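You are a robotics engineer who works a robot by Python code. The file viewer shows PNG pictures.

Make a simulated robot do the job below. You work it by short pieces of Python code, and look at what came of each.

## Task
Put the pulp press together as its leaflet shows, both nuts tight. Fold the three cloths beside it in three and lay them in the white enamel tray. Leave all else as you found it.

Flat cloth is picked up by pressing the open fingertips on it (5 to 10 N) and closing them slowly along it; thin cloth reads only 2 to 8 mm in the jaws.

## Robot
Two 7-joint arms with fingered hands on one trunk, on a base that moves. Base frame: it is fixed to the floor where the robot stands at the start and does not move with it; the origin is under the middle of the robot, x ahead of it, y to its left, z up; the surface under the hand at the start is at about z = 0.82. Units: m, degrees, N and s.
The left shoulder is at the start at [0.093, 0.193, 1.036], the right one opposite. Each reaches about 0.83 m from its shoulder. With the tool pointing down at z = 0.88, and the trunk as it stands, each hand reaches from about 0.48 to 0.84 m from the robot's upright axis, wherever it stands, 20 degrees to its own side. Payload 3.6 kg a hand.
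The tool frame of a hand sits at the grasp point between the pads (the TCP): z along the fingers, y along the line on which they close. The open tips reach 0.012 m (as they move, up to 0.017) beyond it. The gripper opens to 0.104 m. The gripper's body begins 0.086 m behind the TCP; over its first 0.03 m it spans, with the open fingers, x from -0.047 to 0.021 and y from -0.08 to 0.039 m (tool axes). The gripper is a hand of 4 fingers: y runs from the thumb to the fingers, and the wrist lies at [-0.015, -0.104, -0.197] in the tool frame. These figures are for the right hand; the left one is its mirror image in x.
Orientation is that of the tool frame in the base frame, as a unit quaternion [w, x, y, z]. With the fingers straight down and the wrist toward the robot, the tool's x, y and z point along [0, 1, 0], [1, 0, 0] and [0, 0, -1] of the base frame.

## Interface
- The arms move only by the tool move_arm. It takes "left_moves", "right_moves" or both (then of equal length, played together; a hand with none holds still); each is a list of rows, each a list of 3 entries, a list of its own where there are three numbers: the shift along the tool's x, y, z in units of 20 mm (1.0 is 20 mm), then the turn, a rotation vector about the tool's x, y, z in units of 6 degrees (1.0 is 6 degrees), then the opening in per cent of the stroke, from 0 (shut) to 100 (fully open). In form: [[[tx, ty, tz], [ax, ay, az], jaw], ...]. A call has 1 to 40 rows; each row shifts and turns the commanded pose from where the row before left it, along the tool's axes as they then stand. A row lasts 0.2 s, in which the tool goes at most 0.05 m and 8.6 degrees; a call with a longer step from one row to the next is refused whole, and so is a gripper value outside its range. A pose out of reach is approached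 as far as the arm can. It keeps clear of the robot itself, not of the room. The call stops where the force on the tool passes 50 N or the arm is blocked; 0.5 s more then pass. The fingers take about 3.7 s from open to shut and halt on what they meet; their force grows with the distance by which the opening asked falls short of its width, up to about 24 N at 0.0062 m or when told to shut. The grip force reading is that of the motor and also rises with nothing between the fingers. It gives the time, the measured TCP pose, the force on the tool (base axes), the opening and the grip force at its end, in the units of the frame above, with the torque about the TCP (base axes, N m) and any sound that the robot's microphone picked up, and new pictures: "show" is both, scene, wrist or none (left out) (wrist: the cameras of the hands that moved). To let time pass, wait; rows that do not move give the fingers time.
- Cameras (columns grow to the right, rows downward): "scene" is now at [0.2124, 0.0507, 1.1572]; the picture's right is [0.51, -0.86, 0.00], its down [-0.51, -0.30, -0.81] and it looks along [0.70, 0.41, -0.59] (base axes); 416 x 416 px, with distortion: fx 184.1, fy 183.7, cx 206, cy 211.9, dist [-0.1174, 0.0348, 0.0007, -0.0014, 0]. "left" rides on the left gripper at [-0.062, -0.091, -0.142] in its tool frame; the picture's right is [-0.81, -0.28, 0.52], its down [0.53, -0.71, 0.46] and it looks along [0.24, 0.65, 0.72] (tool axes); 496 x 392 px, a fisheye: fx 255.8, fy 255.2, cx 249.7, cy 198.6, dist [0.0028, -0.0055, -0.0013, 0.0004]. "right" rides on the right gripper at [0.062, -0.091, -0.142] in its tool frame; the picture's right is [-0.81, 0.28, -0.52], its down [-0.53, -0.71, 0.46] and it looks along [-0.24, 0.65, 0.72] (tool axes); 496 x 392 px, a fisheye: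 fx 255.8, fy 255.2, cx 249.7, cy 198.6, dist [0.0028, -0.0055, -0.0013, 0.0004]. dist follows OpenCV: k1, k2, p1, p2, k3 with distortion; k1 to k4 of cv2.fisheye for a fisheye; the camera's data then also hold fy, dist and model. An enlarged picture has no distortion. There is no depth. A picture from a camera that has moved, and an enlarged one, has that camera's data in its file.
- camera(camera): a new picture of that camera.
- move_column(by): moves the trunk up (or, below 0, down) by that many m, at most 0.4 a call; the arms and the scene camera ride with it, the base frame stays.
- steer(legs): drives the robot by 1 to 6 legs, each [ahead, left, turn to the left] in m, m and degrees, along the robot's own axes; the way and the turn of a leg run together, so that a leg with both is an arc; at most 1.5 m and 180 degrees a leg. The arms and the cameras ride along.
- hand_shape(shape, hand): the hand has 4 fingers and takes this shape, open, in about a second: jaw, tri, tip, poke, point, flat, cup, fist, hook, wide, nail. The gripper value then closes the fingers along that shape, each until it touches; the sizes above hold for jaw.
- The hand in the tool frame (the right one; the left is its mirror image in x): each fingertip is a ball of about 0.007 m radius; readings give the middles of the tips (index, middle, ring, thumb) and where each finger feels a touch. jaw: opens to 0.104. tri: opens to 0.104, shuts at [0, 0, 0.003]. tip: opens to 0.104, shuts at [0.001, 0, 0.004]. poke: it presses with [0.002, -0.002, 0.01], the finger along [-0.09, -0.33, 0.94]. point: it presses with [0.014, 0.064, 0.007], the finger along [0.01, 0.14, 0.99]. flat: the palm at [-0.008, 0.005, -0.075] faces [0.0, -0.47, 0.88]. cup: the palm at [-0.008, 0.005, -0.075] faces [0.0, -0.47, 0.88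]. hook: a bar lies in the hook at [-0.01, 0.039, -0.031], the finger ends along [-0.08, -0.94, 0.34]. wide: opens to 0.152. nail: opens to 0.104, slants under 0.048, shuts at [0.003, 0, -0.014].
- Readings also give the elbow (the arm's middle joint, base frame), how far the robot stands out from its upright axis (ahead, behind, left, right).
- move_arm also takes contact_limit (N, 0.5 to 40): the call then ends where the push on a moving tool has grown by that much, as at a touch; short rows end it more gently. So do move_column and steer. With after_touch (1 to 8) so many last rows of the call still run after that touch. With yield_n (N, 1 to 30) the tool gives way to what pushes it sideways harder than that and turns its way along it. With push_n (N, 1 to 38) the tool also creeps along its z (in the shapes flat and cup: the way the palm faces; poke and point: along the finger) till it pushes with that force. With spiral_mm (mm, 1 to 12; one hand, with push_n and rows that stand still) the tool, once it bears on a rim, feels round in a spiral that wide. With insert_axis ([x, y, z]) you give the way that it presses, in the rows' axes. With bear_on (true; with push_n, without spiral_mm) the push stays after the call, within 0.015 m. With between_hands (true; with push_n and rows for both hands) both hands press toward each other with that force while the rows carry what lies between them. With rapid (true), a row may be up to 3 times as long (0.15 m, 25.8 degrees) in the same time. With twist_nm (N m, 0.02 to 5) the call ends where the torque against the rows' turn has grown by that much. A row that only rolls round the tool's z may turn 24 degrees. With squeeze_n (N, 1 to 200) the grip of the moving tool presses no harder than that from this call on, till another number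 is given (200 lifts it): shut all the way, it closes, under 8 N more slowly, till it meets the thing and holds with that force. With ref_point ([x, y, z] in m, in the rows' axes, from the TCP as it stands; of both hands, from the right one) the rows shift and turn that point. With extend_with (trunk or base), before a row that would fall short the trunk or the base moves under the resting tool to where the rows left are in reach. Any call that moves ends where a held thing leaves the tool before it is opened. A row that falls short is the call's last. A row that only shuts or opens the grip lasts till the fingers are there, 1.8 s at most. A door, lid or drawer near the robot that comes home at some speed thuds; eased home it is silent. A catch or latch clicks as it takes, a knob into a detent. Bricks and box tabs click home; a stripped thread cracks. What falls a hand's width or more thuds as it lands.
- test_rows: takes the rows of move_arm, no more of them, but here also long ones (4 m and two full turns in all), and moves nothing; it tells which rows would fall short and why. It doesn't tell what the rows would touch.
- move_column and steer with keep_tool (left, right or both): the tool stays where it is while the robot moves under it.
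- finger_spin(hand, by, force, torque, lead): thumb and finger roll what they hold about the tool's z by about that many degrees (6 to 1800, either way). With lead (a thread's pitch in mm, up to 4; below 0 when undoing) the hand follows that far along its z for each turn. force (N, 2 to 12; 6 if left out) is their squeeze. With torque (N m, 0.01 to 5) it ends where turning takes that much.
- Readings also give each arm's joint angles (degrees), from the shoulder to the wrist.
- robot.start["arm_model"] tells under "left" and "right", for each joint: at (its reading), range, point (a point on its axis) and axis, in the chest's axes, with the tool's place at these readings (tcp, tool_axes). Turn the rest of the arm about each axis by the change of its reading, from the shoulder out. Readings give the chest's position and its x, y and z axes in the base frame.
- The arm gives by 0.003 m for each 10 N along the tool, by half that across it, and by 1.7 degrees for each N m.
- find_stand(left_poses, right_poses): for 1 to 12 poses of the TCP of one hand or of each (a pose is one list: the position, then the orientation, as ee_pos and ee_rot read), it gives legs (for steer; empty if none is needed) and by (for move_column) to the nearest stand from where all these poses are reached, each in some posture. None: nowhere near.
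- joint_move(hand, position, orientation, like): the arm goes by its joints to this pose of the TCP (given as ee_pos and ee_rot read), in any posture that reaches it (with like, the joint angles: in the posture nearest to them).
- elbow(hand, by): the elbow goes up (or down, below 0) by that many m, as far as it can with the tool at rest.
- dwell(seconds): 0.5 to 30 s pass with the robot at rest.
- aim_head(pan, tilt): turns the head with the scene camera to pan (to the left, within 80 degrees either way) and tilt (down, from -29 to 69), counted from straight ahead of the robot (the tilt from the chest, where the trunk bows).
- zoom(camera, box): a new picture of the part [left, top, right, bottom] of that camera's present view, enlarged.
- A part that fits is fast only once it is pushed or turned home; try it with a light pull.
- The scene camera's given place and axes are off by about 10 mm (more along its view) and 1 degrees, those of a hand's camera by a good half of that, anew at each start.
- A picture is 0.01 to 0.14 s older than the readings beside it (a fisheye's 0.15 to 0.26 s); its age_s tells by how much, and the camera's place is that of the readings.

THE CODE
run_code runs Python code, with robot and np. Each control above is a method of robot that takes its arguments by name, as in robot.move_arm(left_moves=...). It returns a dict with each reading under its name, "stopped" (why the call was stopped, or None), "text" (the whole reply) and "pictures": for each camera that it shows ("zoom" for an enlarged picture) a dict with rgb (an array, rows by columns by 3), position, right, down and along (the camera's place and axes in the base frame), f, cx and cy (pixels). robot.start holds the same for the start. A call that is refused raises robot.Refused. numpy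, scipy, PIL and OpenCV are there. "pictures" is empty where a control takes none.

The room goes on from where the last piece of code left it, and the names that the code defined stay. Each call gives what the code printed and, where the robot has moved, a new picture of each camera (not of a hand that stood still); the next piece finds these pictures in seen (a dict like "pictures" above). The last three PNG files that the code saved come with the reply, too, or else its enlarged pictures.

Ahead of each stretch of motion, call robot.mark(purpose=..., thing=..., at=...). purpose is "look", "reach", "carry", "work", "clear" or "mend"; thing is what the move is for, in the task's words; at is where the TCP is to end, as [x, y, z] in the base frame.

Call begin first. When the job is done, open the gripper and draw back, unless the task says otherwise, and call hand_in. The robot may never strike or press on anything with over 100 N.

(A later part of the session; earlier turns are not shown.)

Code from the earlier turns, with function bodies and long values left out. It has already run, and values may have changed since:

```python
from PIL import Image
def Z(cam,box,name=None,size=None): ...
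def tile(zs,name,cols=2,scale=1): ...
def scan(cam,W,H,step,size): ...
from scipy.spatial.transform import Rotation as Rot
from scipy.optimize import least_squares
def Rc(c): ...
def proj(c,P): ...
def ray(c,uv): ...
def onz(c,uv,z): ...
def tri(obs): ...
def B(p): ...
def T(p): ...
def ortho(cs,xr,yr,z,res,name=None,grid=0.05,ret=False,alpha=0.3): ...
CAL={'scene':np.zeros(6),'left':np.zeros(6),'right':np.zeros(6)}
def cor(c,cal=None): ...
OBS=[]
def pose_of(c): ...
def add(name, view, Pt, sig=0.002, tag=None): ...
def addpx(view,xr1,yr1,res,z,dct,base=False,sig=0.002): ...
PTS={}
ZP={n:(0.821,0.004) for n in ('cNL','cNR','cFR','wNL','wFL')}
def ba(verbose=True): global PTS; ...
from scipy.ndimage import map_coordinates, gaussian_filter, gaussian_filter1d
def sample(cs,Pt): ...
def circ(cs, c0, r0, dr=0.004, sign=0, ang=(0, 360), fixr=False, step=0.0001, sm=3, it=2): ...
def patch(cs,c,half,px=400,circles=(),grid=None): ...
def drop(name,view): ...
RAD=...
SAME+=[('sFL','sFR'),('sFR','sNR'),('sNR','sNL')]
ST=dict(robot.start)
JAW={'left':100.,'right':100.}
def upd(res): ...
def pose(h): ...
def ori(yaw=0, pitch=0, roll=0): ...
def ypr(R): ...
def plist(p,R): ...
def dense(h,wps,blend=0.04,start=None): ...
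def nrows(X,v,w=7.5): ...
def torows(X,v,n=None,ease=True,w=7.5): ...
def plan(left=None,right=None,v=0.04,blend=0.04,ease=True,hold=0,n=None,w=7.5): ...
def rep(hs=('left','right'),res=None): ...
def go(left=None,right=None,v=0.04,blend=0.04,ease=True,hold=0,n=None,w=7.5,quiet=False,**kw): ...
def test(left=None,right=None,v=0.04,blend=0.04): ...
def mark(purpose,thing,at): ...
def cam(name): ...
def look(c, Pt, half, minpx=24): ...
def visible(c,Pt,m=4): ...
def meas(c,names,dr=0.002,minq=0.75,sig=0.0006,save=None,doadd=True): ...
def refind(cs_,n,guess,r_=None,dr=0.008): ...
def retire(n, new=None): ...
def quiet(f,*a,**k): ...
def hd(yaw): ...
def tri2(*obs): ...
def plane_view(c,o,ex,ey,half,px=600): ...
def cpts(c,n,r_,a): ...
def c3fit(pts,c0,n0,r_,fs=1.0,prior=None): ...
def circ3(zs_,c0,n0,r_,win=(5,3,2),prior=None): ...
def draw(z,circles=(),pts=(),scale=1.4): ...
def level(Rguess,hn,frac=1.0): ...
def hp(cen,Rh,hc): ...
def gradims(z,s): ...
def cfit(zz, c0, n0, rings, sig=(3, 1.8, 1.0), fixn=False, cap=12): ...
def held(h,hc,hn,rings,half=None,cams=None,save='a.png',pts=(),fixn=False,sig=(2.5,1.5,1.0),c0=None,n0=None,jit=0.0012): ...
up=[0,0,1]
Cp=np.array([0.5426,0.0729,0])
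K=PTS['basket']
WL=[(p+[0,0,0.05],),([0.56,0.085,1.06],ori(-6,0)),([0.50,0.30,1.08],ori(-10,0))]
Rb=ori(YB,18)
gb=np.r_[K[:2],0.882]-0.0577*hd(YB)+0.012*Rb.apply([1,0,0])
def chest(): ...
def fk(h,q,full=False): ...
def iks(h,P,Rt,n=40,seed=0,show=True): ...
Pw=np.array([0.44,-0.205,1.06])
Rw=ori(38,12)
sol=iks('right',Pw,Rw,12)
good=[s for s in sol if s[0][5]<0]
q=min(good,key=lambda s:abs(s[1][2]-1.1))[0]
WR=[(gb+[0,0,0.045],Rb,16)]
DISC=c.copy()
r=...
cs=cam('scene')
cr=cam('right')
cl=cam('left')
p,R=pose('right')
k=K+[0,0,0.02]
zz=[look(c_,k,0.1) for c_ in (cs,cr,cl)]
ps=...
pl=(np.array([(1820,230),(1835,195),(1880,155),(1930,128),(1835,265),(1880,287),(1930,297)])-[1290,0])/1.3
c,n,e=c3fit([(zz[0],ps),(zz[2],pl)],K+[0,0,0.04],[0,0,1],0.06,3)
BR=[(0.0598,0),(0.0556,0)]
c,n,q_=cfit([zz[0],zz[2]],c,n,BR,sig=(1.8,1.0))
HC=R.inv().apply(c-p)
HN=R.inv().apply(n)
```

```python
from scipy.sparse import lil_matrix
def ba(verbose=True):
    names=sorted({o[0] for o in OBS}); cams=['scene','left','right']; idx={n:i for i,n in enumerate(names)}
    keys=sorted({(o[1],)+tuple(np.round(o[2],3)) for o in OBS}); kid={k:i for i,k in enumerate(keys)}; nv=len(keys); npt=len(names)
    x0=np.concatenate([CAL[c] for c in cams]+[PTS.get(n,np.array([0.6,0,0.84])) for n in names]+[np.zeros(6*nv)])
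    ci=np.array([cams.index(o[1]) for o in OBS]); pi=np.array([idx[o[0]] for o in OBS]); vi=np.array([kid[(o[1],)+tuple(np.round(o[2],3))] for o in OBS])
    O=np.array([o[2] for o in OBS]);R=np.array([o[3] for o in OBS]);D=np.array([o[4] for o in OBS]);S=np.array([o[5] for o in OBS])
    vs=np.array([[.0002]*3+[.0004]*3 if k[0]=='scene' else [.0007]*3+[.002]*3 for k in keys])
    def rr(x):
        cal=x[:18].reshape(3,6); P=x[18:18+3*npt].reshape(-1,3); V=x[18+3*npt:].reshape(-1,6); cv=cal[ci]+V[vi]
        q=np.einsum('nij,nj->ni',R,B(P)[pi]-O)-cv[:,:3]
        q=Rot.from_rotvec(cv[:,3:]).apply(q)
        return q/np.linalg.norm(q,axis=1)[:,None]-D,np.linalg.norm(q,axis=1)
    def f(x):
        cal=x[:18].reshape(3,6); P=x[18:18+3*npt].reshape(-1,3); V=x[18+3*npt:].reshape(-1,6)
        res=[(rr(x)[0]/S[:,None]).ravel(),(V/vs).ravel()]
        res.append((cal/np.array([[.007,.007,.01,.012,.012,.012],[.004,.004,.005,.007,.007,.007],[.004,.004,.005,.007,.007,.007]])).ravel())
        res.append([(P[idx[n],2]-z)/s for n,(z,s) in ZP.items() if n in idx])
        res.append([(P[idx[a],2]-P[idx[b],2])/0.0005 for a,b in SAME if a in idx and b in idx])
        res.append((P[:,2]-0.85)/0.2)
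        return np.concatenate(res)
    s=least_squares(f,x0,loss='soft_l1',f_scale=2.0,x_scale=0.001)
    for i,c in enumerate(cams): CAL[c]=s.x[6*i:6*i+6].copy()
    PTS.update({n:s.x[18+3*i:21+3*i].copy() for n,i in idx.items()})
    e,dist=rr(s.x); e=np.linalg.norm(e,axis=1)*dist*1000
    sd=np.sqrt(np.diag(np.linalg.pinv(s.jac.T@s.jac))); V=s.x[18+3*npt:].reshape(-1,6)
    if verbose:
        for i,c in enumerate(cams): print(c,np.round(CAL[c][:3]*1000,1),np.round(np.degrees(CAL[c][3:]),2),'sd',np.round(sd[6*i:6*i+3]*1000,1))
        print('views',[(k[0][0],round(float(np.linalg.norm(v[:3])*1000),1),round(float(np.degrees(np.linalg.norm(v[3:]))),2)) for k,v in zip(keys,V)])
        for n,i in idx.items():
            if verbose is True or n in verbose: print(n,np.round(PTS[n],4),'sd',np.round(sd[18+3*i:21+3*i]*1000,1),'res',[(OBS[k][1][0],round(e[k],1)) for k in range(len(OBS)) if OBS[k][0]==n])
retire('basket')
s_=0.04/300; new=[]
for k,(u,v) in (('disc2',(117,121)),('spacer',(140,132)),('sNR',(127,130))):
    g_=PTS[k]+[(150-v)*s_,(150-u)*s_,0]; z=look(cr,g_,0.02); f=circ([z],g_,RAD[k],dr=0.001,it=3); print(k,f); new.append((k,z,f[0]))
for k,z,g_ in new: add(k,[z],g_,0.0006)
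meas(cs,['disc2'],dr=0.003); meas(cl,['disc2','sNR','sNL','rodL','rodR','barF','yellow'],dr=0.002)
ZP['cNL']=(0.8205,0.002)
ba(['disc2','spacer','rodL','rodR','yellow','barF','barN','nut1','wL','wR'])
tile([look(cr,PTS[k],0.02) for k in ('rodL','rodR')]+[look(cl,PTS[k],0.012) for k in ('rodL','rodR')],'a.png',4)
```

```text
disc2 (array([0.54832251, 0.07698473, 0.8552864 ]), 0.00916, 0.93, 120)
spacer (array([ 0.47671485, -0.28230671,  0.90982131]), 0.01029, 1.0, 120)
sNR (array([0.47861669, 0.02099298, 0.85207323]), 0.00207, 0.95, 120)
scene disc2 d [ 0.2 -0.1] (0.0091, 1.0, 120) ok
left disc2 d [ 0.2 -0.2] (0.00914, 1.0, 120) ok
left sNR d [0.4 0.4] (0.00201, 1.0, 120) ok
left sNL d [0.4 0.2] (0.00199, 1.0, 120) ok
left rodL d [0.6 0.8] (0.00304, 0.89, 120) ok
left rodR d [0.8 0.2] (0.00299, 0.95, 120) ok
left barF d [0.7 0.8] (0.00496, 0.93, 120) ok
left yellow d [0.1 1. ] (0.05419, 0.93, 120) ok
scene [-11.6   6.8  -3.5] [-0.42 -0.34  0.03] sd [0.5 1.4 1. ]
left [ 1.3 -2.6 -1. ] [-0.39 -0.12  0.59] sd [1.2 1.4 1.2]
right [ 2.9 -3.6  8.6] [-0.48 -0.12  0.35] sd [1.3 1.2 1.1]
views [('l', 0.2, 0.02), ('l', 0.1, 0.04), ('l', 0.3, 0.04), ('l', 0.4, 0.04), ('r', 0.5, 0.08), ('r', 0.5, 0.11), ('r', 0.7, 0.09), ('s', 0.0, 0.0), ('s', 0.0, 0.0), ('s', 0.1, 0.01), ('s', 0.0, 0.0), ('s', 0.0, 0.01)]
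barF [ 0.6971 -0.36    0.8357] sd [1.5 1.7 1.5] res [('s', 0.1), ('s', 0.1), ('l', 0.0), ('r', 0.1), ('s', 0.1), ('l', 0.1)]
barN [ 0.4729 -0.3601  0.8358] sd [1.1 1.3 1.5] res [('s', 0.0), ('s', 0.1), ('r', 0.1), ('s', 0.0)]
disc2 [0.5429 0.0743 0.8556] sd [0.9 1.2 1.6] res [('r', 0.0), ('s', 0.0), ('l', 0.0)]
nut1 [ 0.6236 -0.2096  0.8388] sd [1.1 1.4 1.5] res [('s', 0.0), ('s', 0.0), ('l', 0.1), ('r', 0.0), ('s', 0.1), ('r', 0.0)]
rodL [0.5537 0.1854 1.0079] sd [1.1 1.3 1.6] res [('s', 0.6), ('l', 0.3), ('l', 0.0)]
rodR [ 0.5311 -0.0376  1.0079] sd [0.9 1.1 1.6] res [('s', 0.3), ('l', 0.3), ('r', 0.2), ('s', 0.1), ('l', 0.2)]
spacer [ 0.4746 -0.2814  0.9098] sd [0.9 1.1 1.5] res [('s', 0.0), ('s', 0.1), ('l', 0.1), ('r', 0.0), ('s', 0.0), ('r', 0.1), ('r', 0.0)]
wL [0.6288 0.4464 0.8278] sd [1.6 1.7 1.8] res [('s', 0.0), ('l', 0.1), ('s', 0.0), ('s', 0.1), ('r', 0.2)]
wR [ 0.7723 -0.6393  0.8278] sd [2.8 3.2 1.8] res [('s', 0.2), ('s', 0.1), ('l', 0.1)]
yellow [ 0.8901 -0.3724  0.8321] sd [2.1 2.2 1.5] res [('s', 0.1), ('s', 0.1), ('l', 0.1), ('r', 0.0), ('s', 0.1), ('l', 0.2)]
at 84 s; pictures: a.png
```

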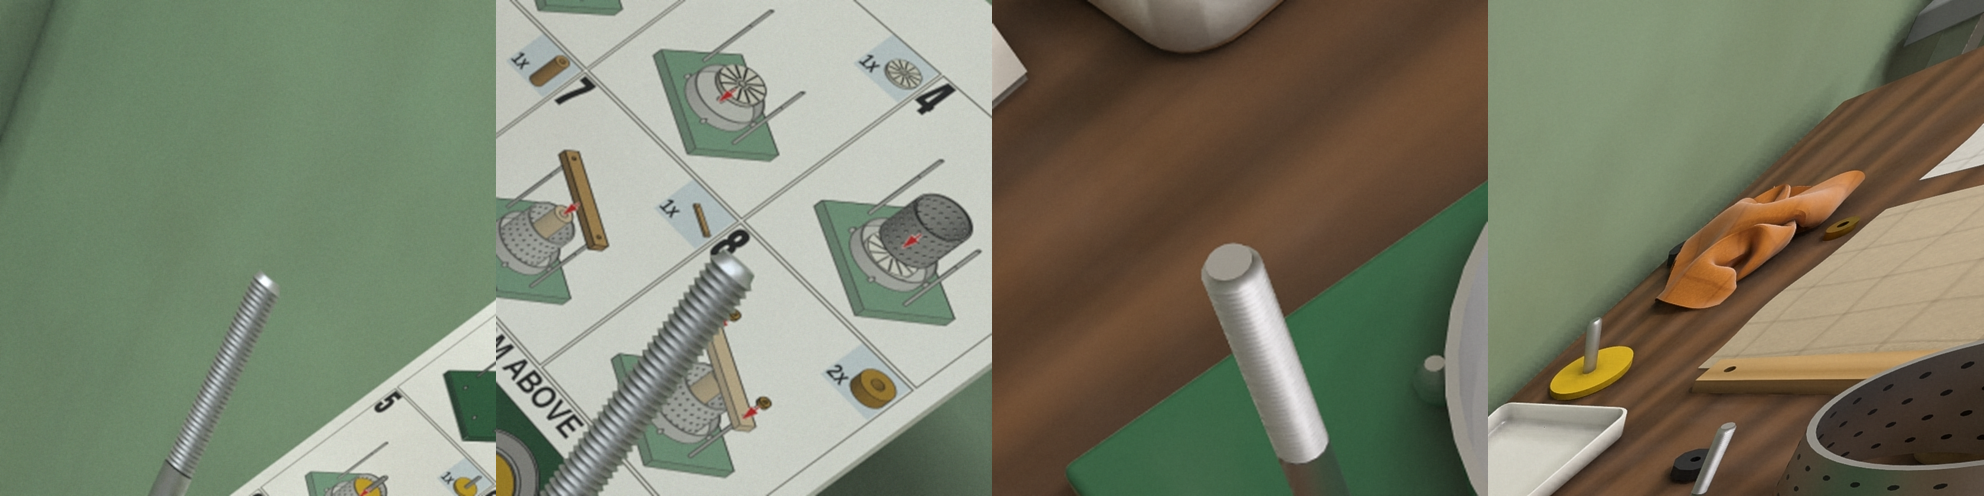

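```python
zrod=look(cr,PTS['rodR']-[0,0,0.022],0.03)
zz_=np.arange(0.962,1.004,0.00005); cc_=T(cor(cr)['position']); dv=cc_[:2]-PTS['rodR'][:2]; dv/=np.linalg.norm(dv)
v_=np.nan_to_num(sample([zrod],np.c_[np.tile(PTS['rodR'][:2]+dv*0.0037,(len(zz_),1)),zz_])).sum(1); v_-=gaussian_filter1d(v_,60)
fr=np.linspace(200,1200,2000); am=np.abs(np.exp(-2j*np.pi*fr[:,None]*zz_[None])@v_); print('pitch mm',1000/fr[am.argmax()])
DISC=PTS['disc2']
c,n,q_=cfit(zz,c+[0,0.002,0],n,BR,sig=(2.5,1.5,1.0)); print(c,n,q_)
HC=R.inv().apply(c-p); HN=R.inv().apply(n)
R2=level(ori(40,18),HN); R3=level(ori(27,18),HN); print(ypr(R3))
W=[hp([0.478,-0.16,1.03],R2,HC),hp([0.495,-0.135,1.122],R2,HC),hp([0.535,0.05,1.122],R3,HC),hp(np.r_[DISC[:2],1.06],R3,HC),hp(np.r_[DISC[:2],0.955],R3,HC)]
t=test(right=W+[hp(np.r_[DISC[:2],0.925],R3,HC)],blend=0.025)
if 'every row' in t['text']:
    r=go(right=W,v=0.025,blend=0.025,hold=2)
    c,n,zz=held('right',HC,HN,BR+[(0.0598,-0.08)],cams=('scene','left','right'),half=0.1)
    print(c-0.08*n,DISC)
```

```text
pitch mm 1.247971032588338
[ 0.47284298 -0.15921998  0.94248373] [0.06318339 0.0316926  0.99749859] 0.556
[27.4 22.1 -1.1]
17 rows: every row is in reach
right fingertips at the last pose, as now bent (base frame): [[0.431, 0.243, 0.905], [0.441, 0.23, 0.905], [0.455, 0.22, 0.909], [0.426, 0.231, 0.902]]
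right p [0.4849 0.0618 0.9358] ypr [27.3 22.3 -1. ] F [ 0.6  0.1 -1.8] M [-0.1   0.23  0.02] gap 0.0 grip 24.2 jaw q [68.7, 24.3, -66.7, 121.7, 5.6, -73.5, 52.4]
t 89.2 stopped: None | ['left_mean force: [0.09, -0.24, 0.04]', 'right_mean force: [0.36, 0.31, -1.82]', 'right_touch: [[0.0072, 0.003, 0.002], [-0.0101, -0.0013, 0.0027], [-0.0282, 0.0033, -0.0012], [0.0003, -0.0021, 0.0044]]', "right joints allow a turn about the tool's z of: [80.0, -240.0]"]
centre [0.5415 0.0761 0.9558] n [-0.013  0.011  1.   ] tilt 1.0 q [0.567, 0.567, 0.493, 0.494, 0.567] off the guess [-1.3  2.   0.3]
[0.54254678 0.07516059 0.87577831] [0.54294728 0.07430162 0.85563114]
at 89 s; pictures: scene, right, a.png
```

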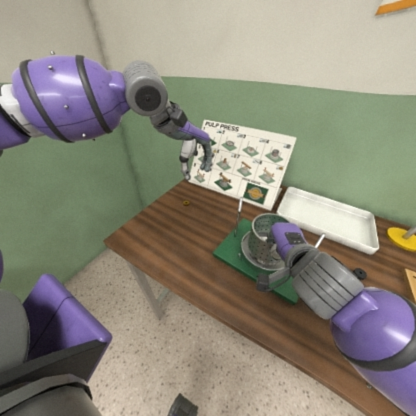

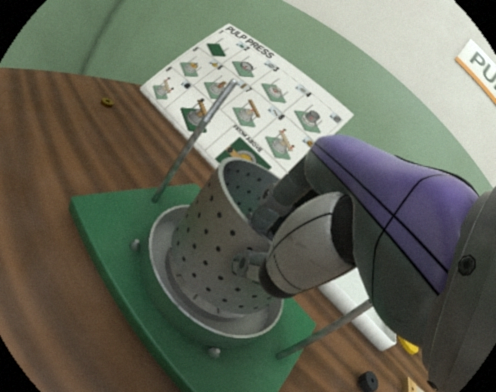

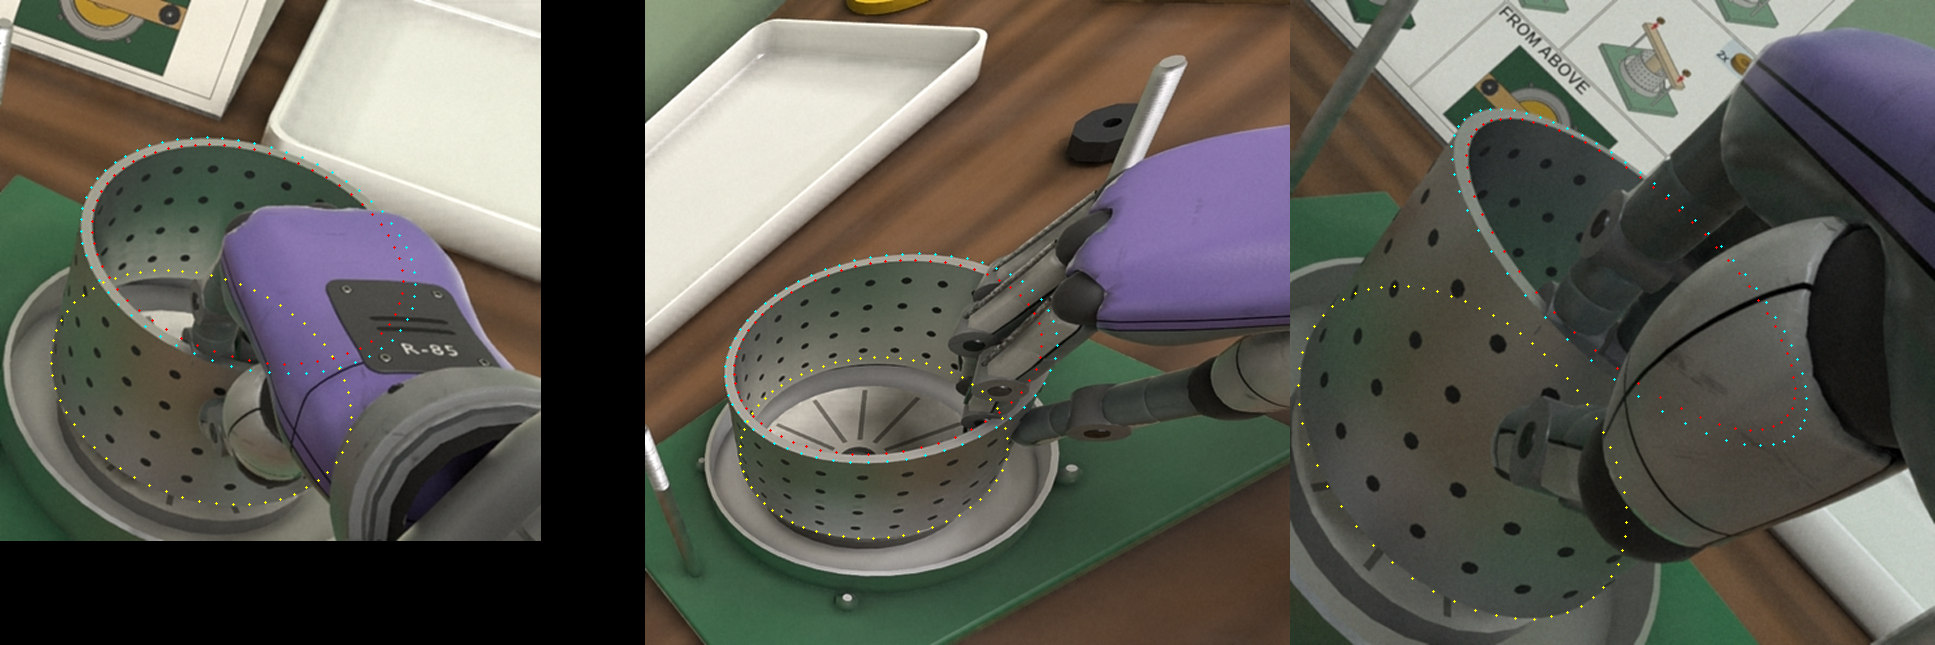

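```python
p,R=pose('right'); HC=R.inv().apply(c-p); HN=R.inv().apply(n)
d=np.r_[DISC[:2]-(c-0.08*n)[:2],0]
r=go(right=[(p+d+[0,0,-0.012],),(p+d+[0,0,-0.033],)],v=0.005,blend=0.002,contact_limit=5)
c,n,zz=held('right',HC,HN,BR+[(0.0598,-0.08)],cams=('scene','left','right'),half=0.1)
print(c-0.08*n,DISC)
```

```text
right p [0.4858 0.0608 0.9075] ypr [27.3 22.3 -1. ] F [-0.3 -0.1 -1.1] M [-0.02  0.14  0.01] gap 0.0 grip 23.8 jaw q [65.5, 24.8, -67.7, 119.0, 2.2, -69.2, 52.9]
t 91.7 stopped: stopped in row 9 (right hand): the force on the tool changed by as much as was asked; the commanded pose now lies on the row's line, as far along as the tool got | ['right_touch: [[0.0066, 0.0024, 0.0021], [-0.0096, -0.0009, 0.0026], [-0.0285, 0.003, -0.0017], [0.0, -0.0024, 0.0036]]', "right joints allow a turn about the tool's z of: [90.0, -250.0]", "stopped in row 9 (right hand): the force on the tool changed by as much as was asked; the commanded pose now lies on the row's line, as far along as the tool got"]
centre [0.5429 0.0751 0.927 ] n [-0.007  0.003  1.   ] tilt 0.4 q [0.605, 0.604, 0.604, 0.604, 0.605] off the guess [ 0.5  0.  -0.5]
[0.54342381 0.07485071 0.84696158] [0.54294728 0.07430162 0.85563114]
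at 92 s; pictures: scene, right, a.png
```

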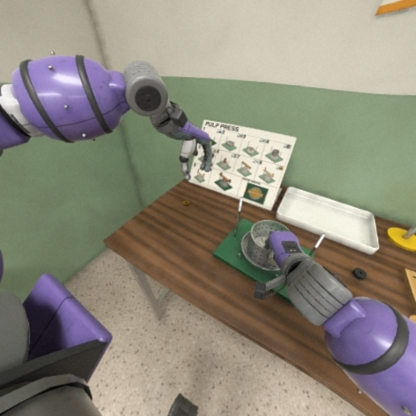

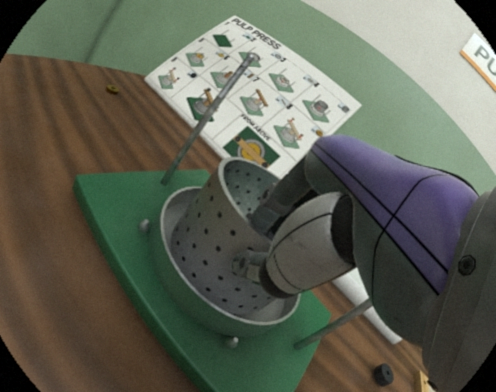

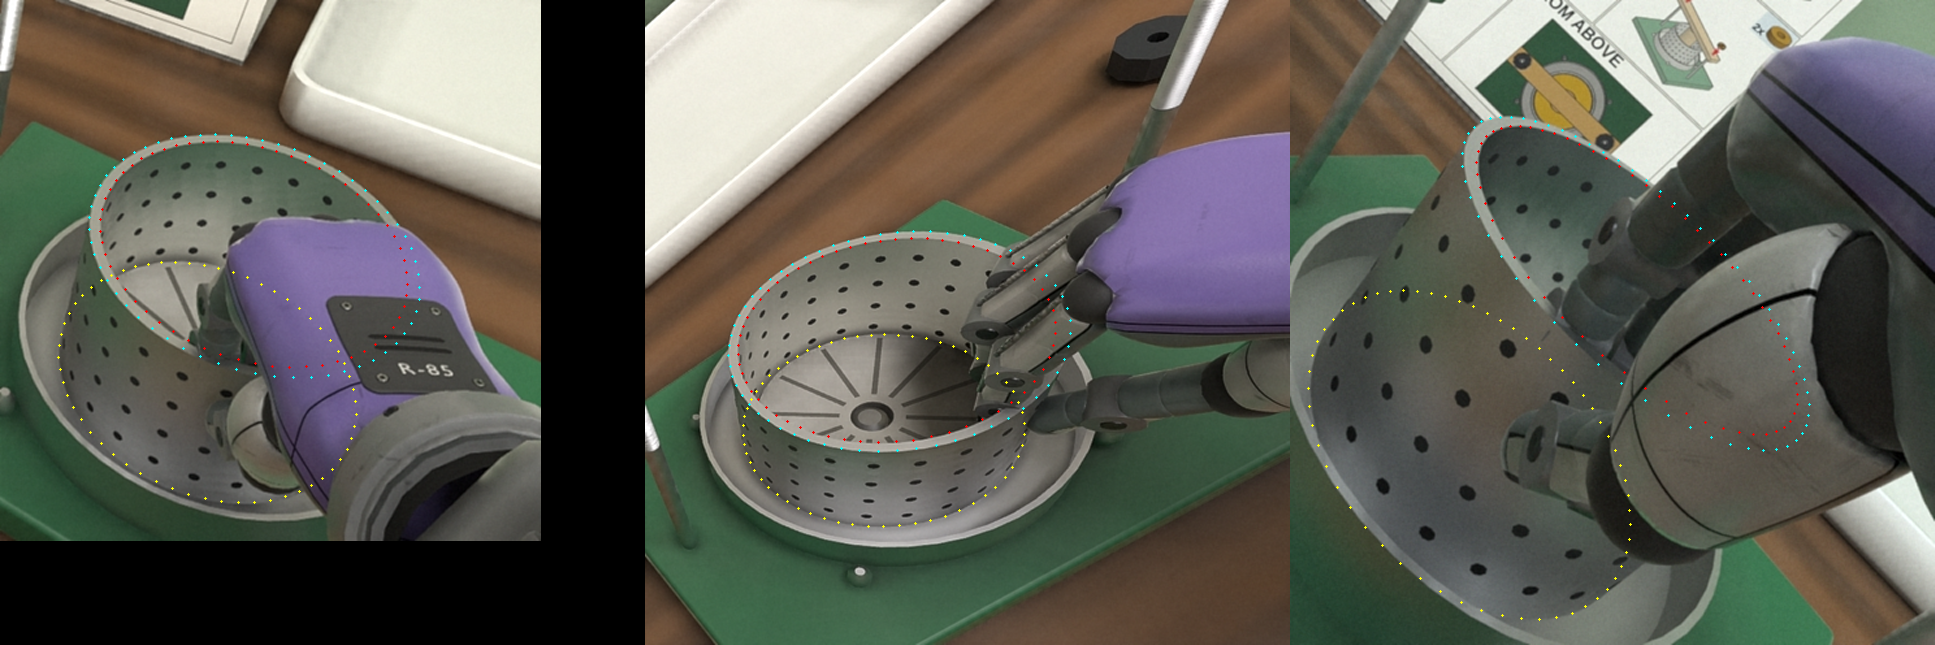

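```python
p,R=pose('right')
mark('clear','perforated basket',[0.52,-0.02,1.07])
r=go(right=[(p+[0,0,-0.0005],R,12)],n=1,hold=1,quiet=True)
p,R=pose('right')
r=go(right=[(p+[0,0,0.05],R,14),([0.50,0.04,1.07],ori(20,18),25),([0.60,-0.15,1.07],ori(5,15),35)],v=0.035,blend=0.03)
c,n,zz=held('left',None,None,BR,cams=('scene','left'),c0=np.r_[DISC[:2],0.9256],n0=[0,0,1],half=0.09)
BASK=c.copy()
mark('look','yellow plate',pose('right')[0])
r=upd(robot.aim_head(pan=-8,tilt=52))
Image.fromarray(r['pictures']['scene']['rgb']).resize((900,900),Image.LANCZOS).save('b.png')
```

```text
right p [ 0.5995 -0.1505  1.0712] ypr [ 4.8 15.  -0.2] F [-0.  -0.1  0.3] M [-0.02  0.03  0.  ] gap 0.0342 grip 0.1 jaw q [82.3, 37.1, -40.0, 110.9, 34.0, -86.8, 40.7]
t 96.2 stopped: None | ["right joints allow a turn about the tool's z of: [130.0, -190.0]"]
centre [0.5436 0.0749 0.9254] n [-0.009  0.005  1.   ] tilt 0.6 q [0.943, 0.943, 0.943, 0.943, 0.943] off the guess [ 0.7  0.6 -0.2]
at 98 s; pictures: scene, right, a.png, b.png
```

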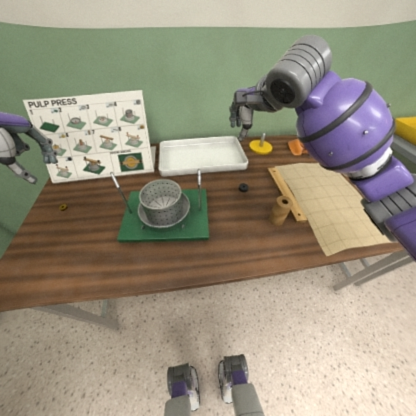

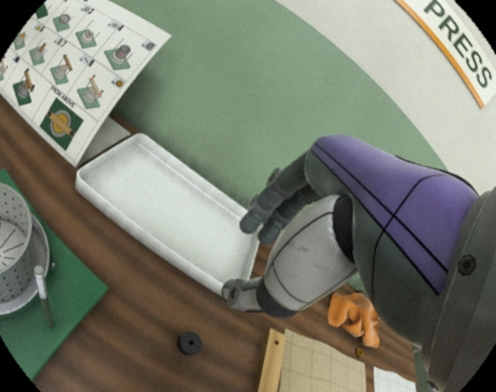

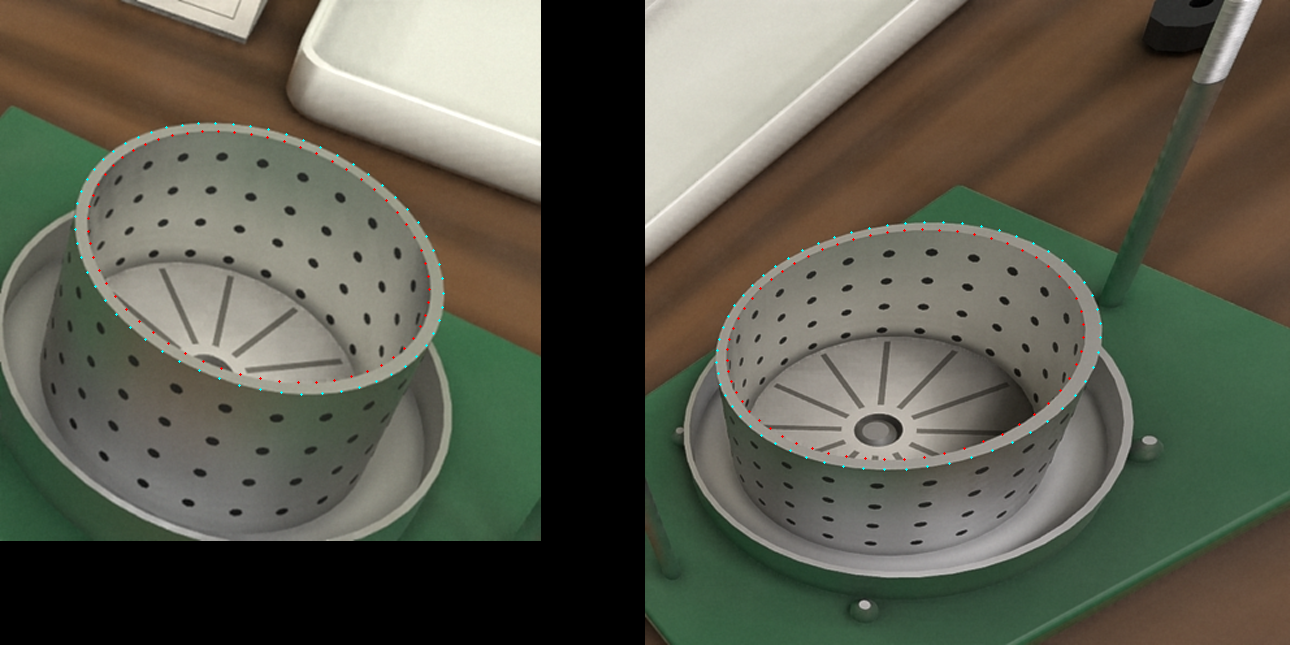

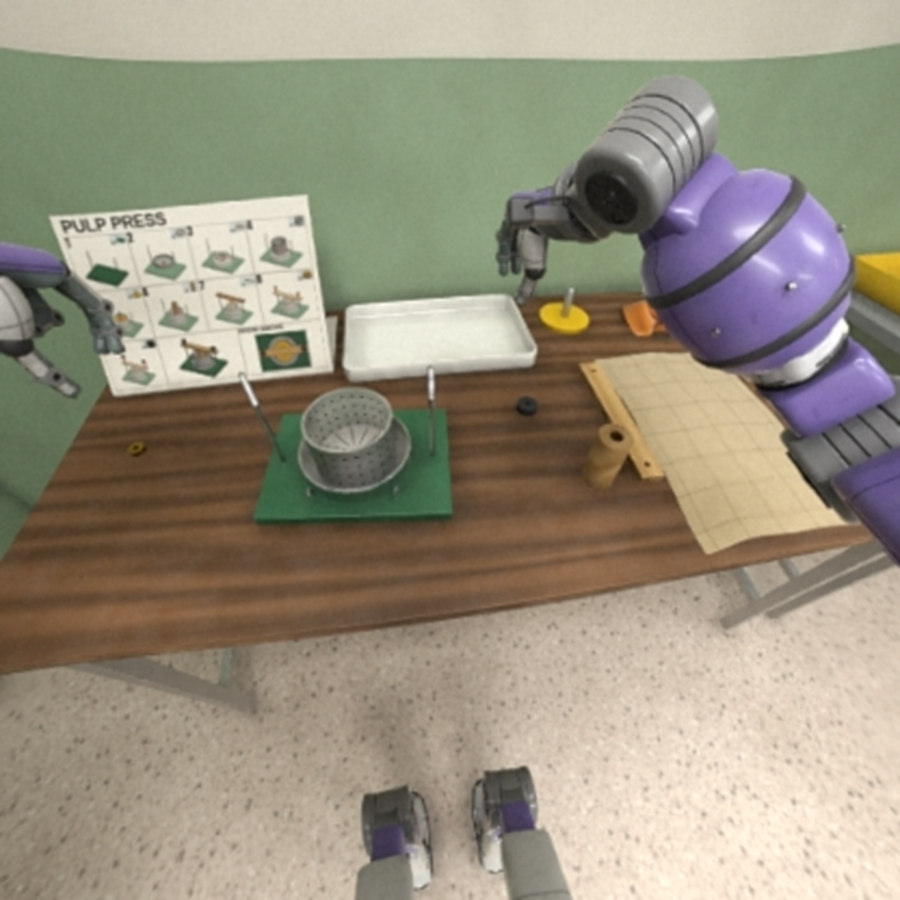

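```python
cs=cam('scene'); cl=cam('left'); cr=cam('right')
meas(cs,['yellow','spacer','nut1','barF','barN','wL','rodL','rodR'],dr=0.002)
meas(cr,['nut1','barF','wR'],dr=0.002)
ba(['yellow','spacer','nut1','barF','barN','wL','rodL','rodR','wR'])
Y=PTS['yellow']
zs=look(cs,Y+[0,0,0.03],0.06); zl=look(cl,Y+[0,0,0.03],0.06)
tile([draw(z,[(Y+[0,0,h_],up,0.007) for h_ in (0,0.04,0.05,0.06)],(),1.8) for z in (zs,zl)],'a.png',2)
for pit in (0,6,12):
    print(pit,robot.find_stand(right_poses=[plist(Y+[0,0,0.045],ori(0,pit)),plist(Y+[0,0,0.12],ori(0,pit))])['text'].split('\n'))
```

```text
scene yellow d [-0.2  0.3] (0.054, 0.93, 120) ok
scene spacer d [-0.2  0.4] (0.01005, 1.0, 120) ok
scene nut1 d [-0.1  0.3] (0.00409, 1.0, 120) ok
scene barF d [-0.2  0.4] (0.00494, 1.0, 120) ok
scene barN d [-0.1  0.5] (0.00499, 1.0, 120) ok
scene wL d [-0.   0.1] (0.01304, 1.0, 120) ok
scene rodL d [-0.   0.4] (0.00344, 0.73, 120) BAD
scene rodR d [0.2 0.3] (0.00301, 0.82, 120) ok
right nut1 d [-0.4 -0.8] (0.00416, 1.0, 120) ok
right barF d [-0.6 -1.2] (0.00503, 1.0, 120) ok
right wR d [-0.9 -1.3] (0.01305, 1.0, 120) ok
scene [-11.5   6.8  -3.5] [-0.43 -0.39 -0.01] sd [0.5 1.2 0.9]
left [ 1.6 -3.  -1. ] [-0.42 -0.14  0.54] sd [1.  1.2 1.1]
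right [ 3.  -3.4  8.7] [-0.48 -0.13  0.31] sd [1.2 1.  0.9]
views [('l', 0.2, 0.03), ('l', 0.1, 0.04), ('l', 0.3, 0.04), ('l', 0.4, 0.03), ('r', 0.6, 0.08), ('r', 0.6, 0.14), ('r', 0.7, 0.07), ('r', 0.2, 0.05), ('s', 0.0, 0.0), ('s', 0.0, 0.0), ('s', 0.0, 0.0), ('s', 0.1, 0.01), ('s', 0.0, 0.0), ('s', 0.0, 0.01)]
barF [ 0.6965 -0.3604  0.8358] sd [1.2 1.3 1.3] res [('s', 0.1), ('s', 0.1), ('l', 0.0), ('r', 0.1), ('s', 0.1), ('l', 0.1), ('s', 0.1), ('r', 0.1)]
barN [ 0.4725 -0.3603  0.8359] sd [0.9 1.  1.3] res [('s', 0.0), ('s', 0.0), ('r', 0.1), ('s', 0.0), ('s', 0.1)]
nut1 [ 0.6233 -0.2101  0.8389] sd [0.9 1.  1.4] res [('s', 0.0), ('s', 0.0), ('l', 0.1), ('r', 0.0), ('s', 0.1), ('r', 0.0), ('s', 0.0), ('r', 0.0)]
rodL [0.5538 0.1849 1.008 ] sd [0.9 1.  1.4] res [('s', 0.5), ('l', 0.3), ('l', 0.0)]
rodR [ 0.531 -0.038  1.008] sd [0.8 0.9 1.3] res [('s', 0.4), ('l', 0.3), ('r', 0.1), ('s', 0.1), ('l', 0.2), ('s', 0.2)]
spacer [ 0.4742 -0.2817  0.9099] sd [0.8 0.9 1.3] res [('s', 0.0), ('s', 0.0), ('l', 0.1), ('r', 0.0), ('s', 0.0), ('r', 0.1), ('r', 0.0), ('s', 0.1)]
wL [0.6292 0.4457 0.8279] sd [1.3 1.4 1.6] res [('s', 0.0), ('l', 0.1), ('s', 0.0), ('s', 0.1), ('r', 0.2), ('s', 0.1)]
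wR [ 0.7712 -0.6394  0.8279] sd [2.  2.4 1.6] res [('s', 0.0), ('s', 0.3), ('l', 0.3), ('r', 0.0)]
yellow [ 0.8895 -0.373   0.8322] sd [1.8 1.7 1.4] res [('s', 0.0), ('s', 0.1), ('l', 0.0), ('r', 0.0), ('s', 0.1), ('l', 0.2), ('s', 0.0)]
0 ['legs: [[0.3, 0.0, 0.0]]', 'by: 0.0']
6 ['legs: [[0.225, -0.075, 0.0]]', 'by: -0.1']
12 ['legs: [[0.225, -0.075, 0.0]]', 'by: -0.1']
at 98 s; pictures: scene, a.png
```

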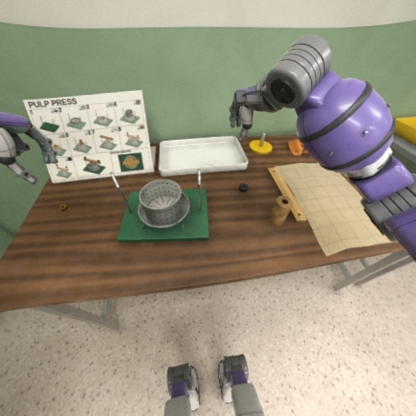

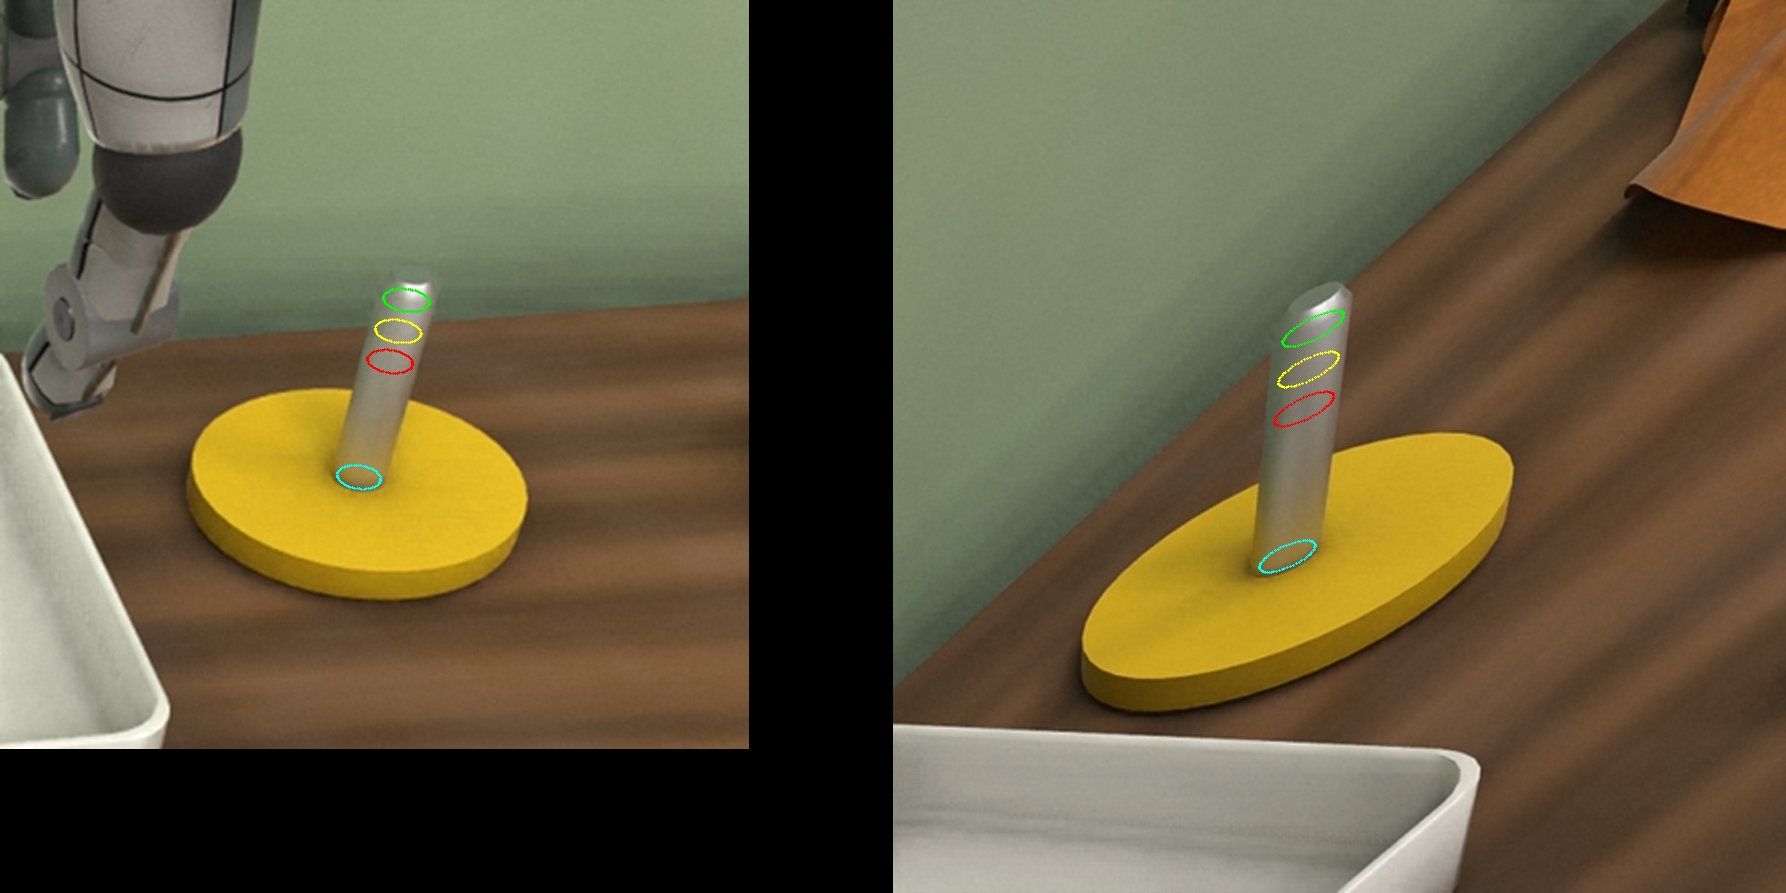

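```python
print('camera',T(cor(cs)['position']),'picture bottom at table height',T(onz(cor(cs),[208,415],0.82)),'feet',T(onz(cor(cs),[235,355],0.03)))
def reach(h,P,Rt,shift=(0,0,0)):
    J=fk(h,ST[h+'_joint angles'],True)[2]; w=np.array(P)+Rt.apply([-0.015 if h=='right' else 0.015,-0.104,-0.197])
    return round(float(np.linalg.norm(w-J[1]-np.array(shift))),3)
q=list(ST['right_joint angles'])
for q4 in (2,15,30,50,144):
    q[3]=q4; J=fk('right',q,True)[2]; print(q4,np.linalg.norm(J[5]-J[1]))
for sh in ((0.15,-0.16,0),(0.17,-0.16,0),(0.19,-0.16,0)):
    print(sh,[reach('right',Y+[0,0,0.052],ori(0,pt),sh) for pt in (0,6,12)])
tile([zs],'a.png',1,0.2)
```

```text
camera [0.16094434 0.00029054 1.30203193] picture bottom at table height [0.05658    0.00866743 0.82      ] feet [ 0.10635238 -0.1661071   0.03      ]
2 0.6008692279043006
15 0.6024377908657895
30 0.5946424512493785
50 0.5684963851690797
144 0.24199516106023047
(0.15, -0.16, 0) [0.587, 0.57, 0.556]
(0.17, -0.16, 0) [0.568, 0.551, 0.537]
(0.19, -0.16, 0) [0.548, 0.532, 0.518]
at 98 s; pictures: a.png
```

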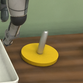

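```python
def drive(u,v,turn=0,**kw):
    x,y,hd_=ST['robot x, y, heading']; d=B([u,v,0])[:2]-np.array([x,y]); a=np.radians(hd_)
    leg=[float(d[0]*np.cos(a)+d[1]*np.sin(a)),float(-d[0]*np.sin(a)+d[1]*np.cos(a)),float(21.3+turn-hd_) if abs(21.3+turn-hd_)>1.0 else 0.0]
    res=upd(robot.steer(legs=[leg],**kw)); x,y,hd_=ST['robot x, y, heading']
    print('robot at',np.round(T([x,y,0])[:2],3),round(hd_-21.3,1)); rep(res=res); return res
Ry=ori(0,6); gy=Y+[0,0,0.053]
mark('reach','yellow plate',gy)
r=drive(0.16,-0.16)
r=upd(robot.hand_shape(shape='tri',hand='right')); JAW['right']=100
W=[(gy+[-0.02,0.01,0.12],ori(0,8),60),(gy+[0,0,0.04],Ry,36)]
t=test(right=W+[(gy,)])
if 'every row' in t['text']:
    r=go(right=W,v=0.025,hold=3); print(ST['right_fingertips'])
    cs=cam('scene'); cr=cam('right'); p,R=pose('right'); tips=p+R.apply(ST['right_fingertips'])
    meas(cr,['yellow'],dr=0.003,doadd=False)
    tile([draw(look(c_,Y+[0,0,0.05],0.07),[(Y,up,0.054),(Y+[0,0,0.068],up,0.006)],tips) for c_ in (cs,cr)],'a.png',2)
```

```text
robot at [ 0.161 -0.16 ] 0.0
left p [0.6576 0.1453 1.08  ] ypr [-9.5 -0.2 -0.1] F [-0.3  0.2 -0.1] M [-0.03 -0.04  0.02] gap 0.0477 grip 0.1 tri q [144.2, 75.5, -109.1, 114.4, 81.7, -63.4, 32.2]
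right p [ 0.7581 -0.3038  1.0715] ypr [ 5.2 15.  -0.3] F [ 0.2 -0.2  0.5] M [-0.    0.05  0.02] gap 0.0342 grip 0.1 jaw q [82.3, 37.1, -40.1, 111.0, 33.9, -86.8, 40.8]
t 99.9 stopped: None | []
9 rows: every row is in reach
right fingertips at the last pose, as now bent (base frame): [[1.015, 0.004, 0.888], [1.022, -0.011, 0.887], [0.961, -0.052, 0.937], [0.909, -0.045, 0.878]]
right p [ 0.8894 -0.3726  0.9253] ypr [0.1 6.3 0.1] F [-0.1  0.1 -0.1] M [-0.03 -0.03  0.  ] gap 0.0465 grip 0.2 tri q [84.8, 24.4, -42.4, 59.0, 33.9, -60.1, 21.5]
t 104.2 stopped: None | ['left_mean force: [-0.13, 0.01, -0.21]', 'right_mean force: [-0.02, 0.19, -0.08]', "right joints allow a turn about the tool's z of: [60.0, -40.0]"]
[[0.008, 0.0323, 0.004], [-0.009, 0.0258, 0.004], [-0.0259, -0.0075, -0.0551], [-0.0002, -0.0289, 0.0024]]
right yellow d [-0.1 -1. ] (0.054, 0.9, 120) ok
at 104 s; pictures: scene, right, left, a.png
```

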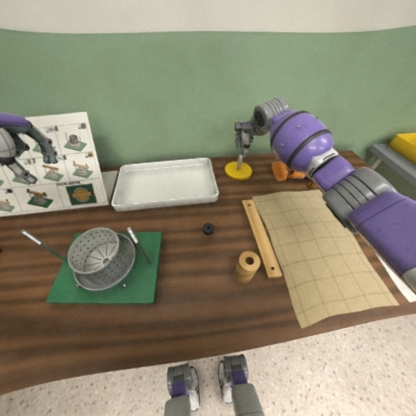

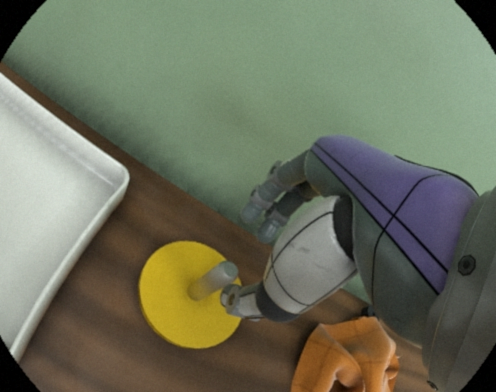

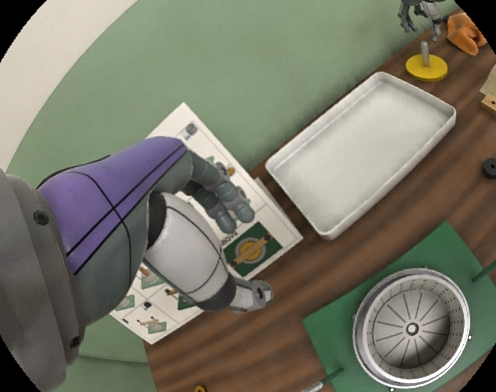

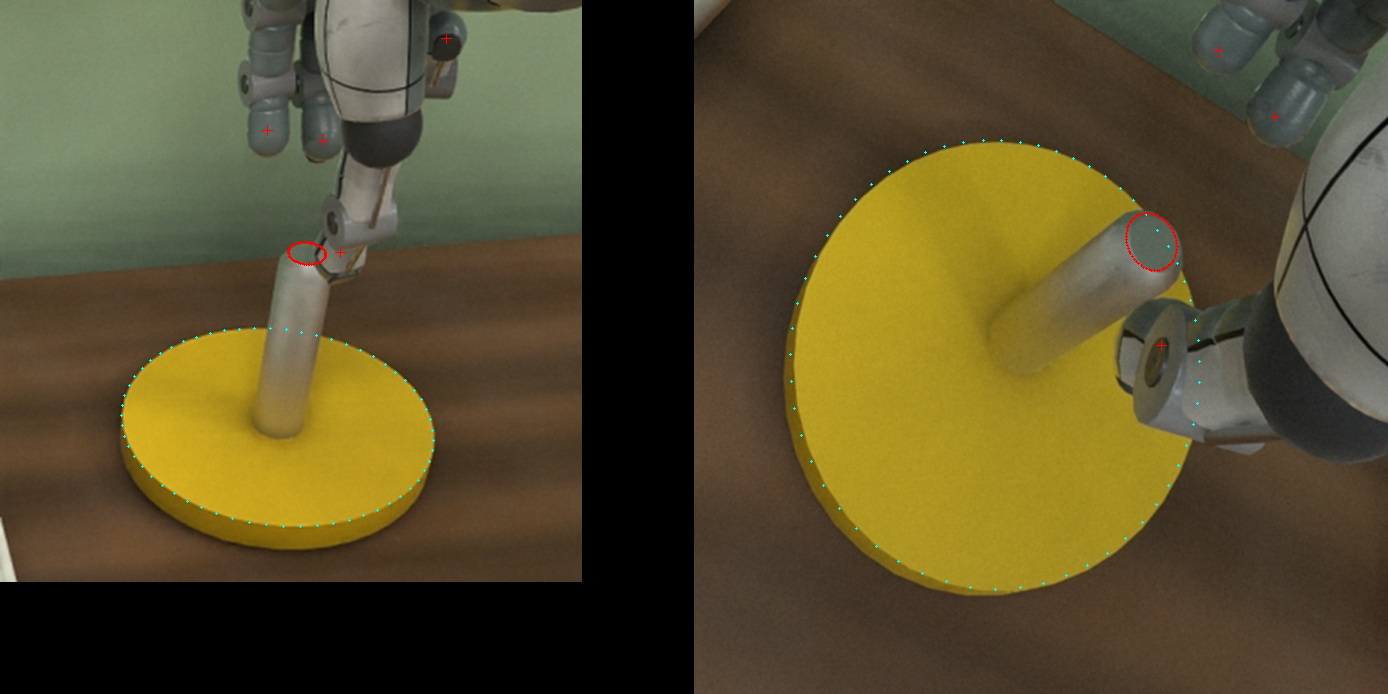

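```python
zn2=look(cr,[0.94,-0.6,0.835],0.06); zo2=look(cr,[0.87,-0.62,0.84],0.16)
gy=gy+[0,-0.0007,0]
r=go(right=[(gy,Ry,22)],v=0.012,quiet=True)
r=go(right=[(None,None,0)],n=1,hold=1,squeeze_n=15); print(ST['right_fingertips'])
mark('carry','yellow plate',np.r_[BASK[:2],0.921])
p,R=pose('right')
r=go(right=[(p+[0,0,0.06],),([0.84,-0.34,1.02],ori(5,6)),([0.70,-0.21,1.11],ori(15,6))],v=0.025,hold=2)
p,R=pose('right')
HC=Ry.inv().apply([0,0,-0.053]); HN=Ry.inv().apply([0,0,1])
c,n,zz=held('right',HC,HN,[(0.054,0)],cams=('scene','right'),sig=(5,2.5,1))
tile([zn2,zo2],'b.png',2,1.3)
```

```text
right p [ 0.8892 -0.374   0.8854] ypr [0.1 5.7 0.3] F [ 0.4 -0.1  0.2] M [-0.    0.02  0.01] gap 0.0108 grip 11.3 tri q [82.5, 22.8, -42.6, 54.5, 33.2, -55.0, 20.4]
t 107.6 stopped: None | ['left_mean force: [-0.14, -0.09, -0.27]', 'right_mean force: [0.15, -0.06, 0.35]', 'right_touch: [[0.0071, 0.0093, 0.0039], [-0.0053, 0.0075, 0.0032], -, [0.0018, -0.0077, 0.0027]]', "right joints allow a turn about the tool's z of: [60.0, -40.0]"]
[[0.0092, 0.0125, 0.0039], [-0.0089, 0.0111, 0.0041], [-0.0249, -0.0064, -0.0609], [0.0002, -0.0137, 0.0033]]
right p [ 0.7006 -0.2078  1.109 ] ypr [14.7  5.8 -0.4] F [ 0.3 -0.1 -1.5] M [-0.02  0.04  0.02] gap 0.0102 grip 14.7 tri q [92.1, 24.0, -42.9, 111.7, 42.8, -103.6, 42.2]
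t 111.5 stopped: None | ['left_mean force: [0.02, 0.17, -0.26]', 'right_mean force: [0.26, -0.03, -1.56]', 'right_touch: [[0.0067, 0.0094, 0.0041], [-0.005, 0.0076, 0.0035], -, [0.0006, -0.0071, 0.0035]]', "right joints allow a turn about the tool's z of: [150.0, -150.0]"]
centre [ 0.7036 -0.208   1.0551] n [-0.006  0.036  0.999] tilt 2.1 q [0.796, 0.796, 0.796, 0.796, 0.796] off the guess [ 3.   0.2 -0.9]
at 112 s; pictures: scene, right, a.png, b.png
```

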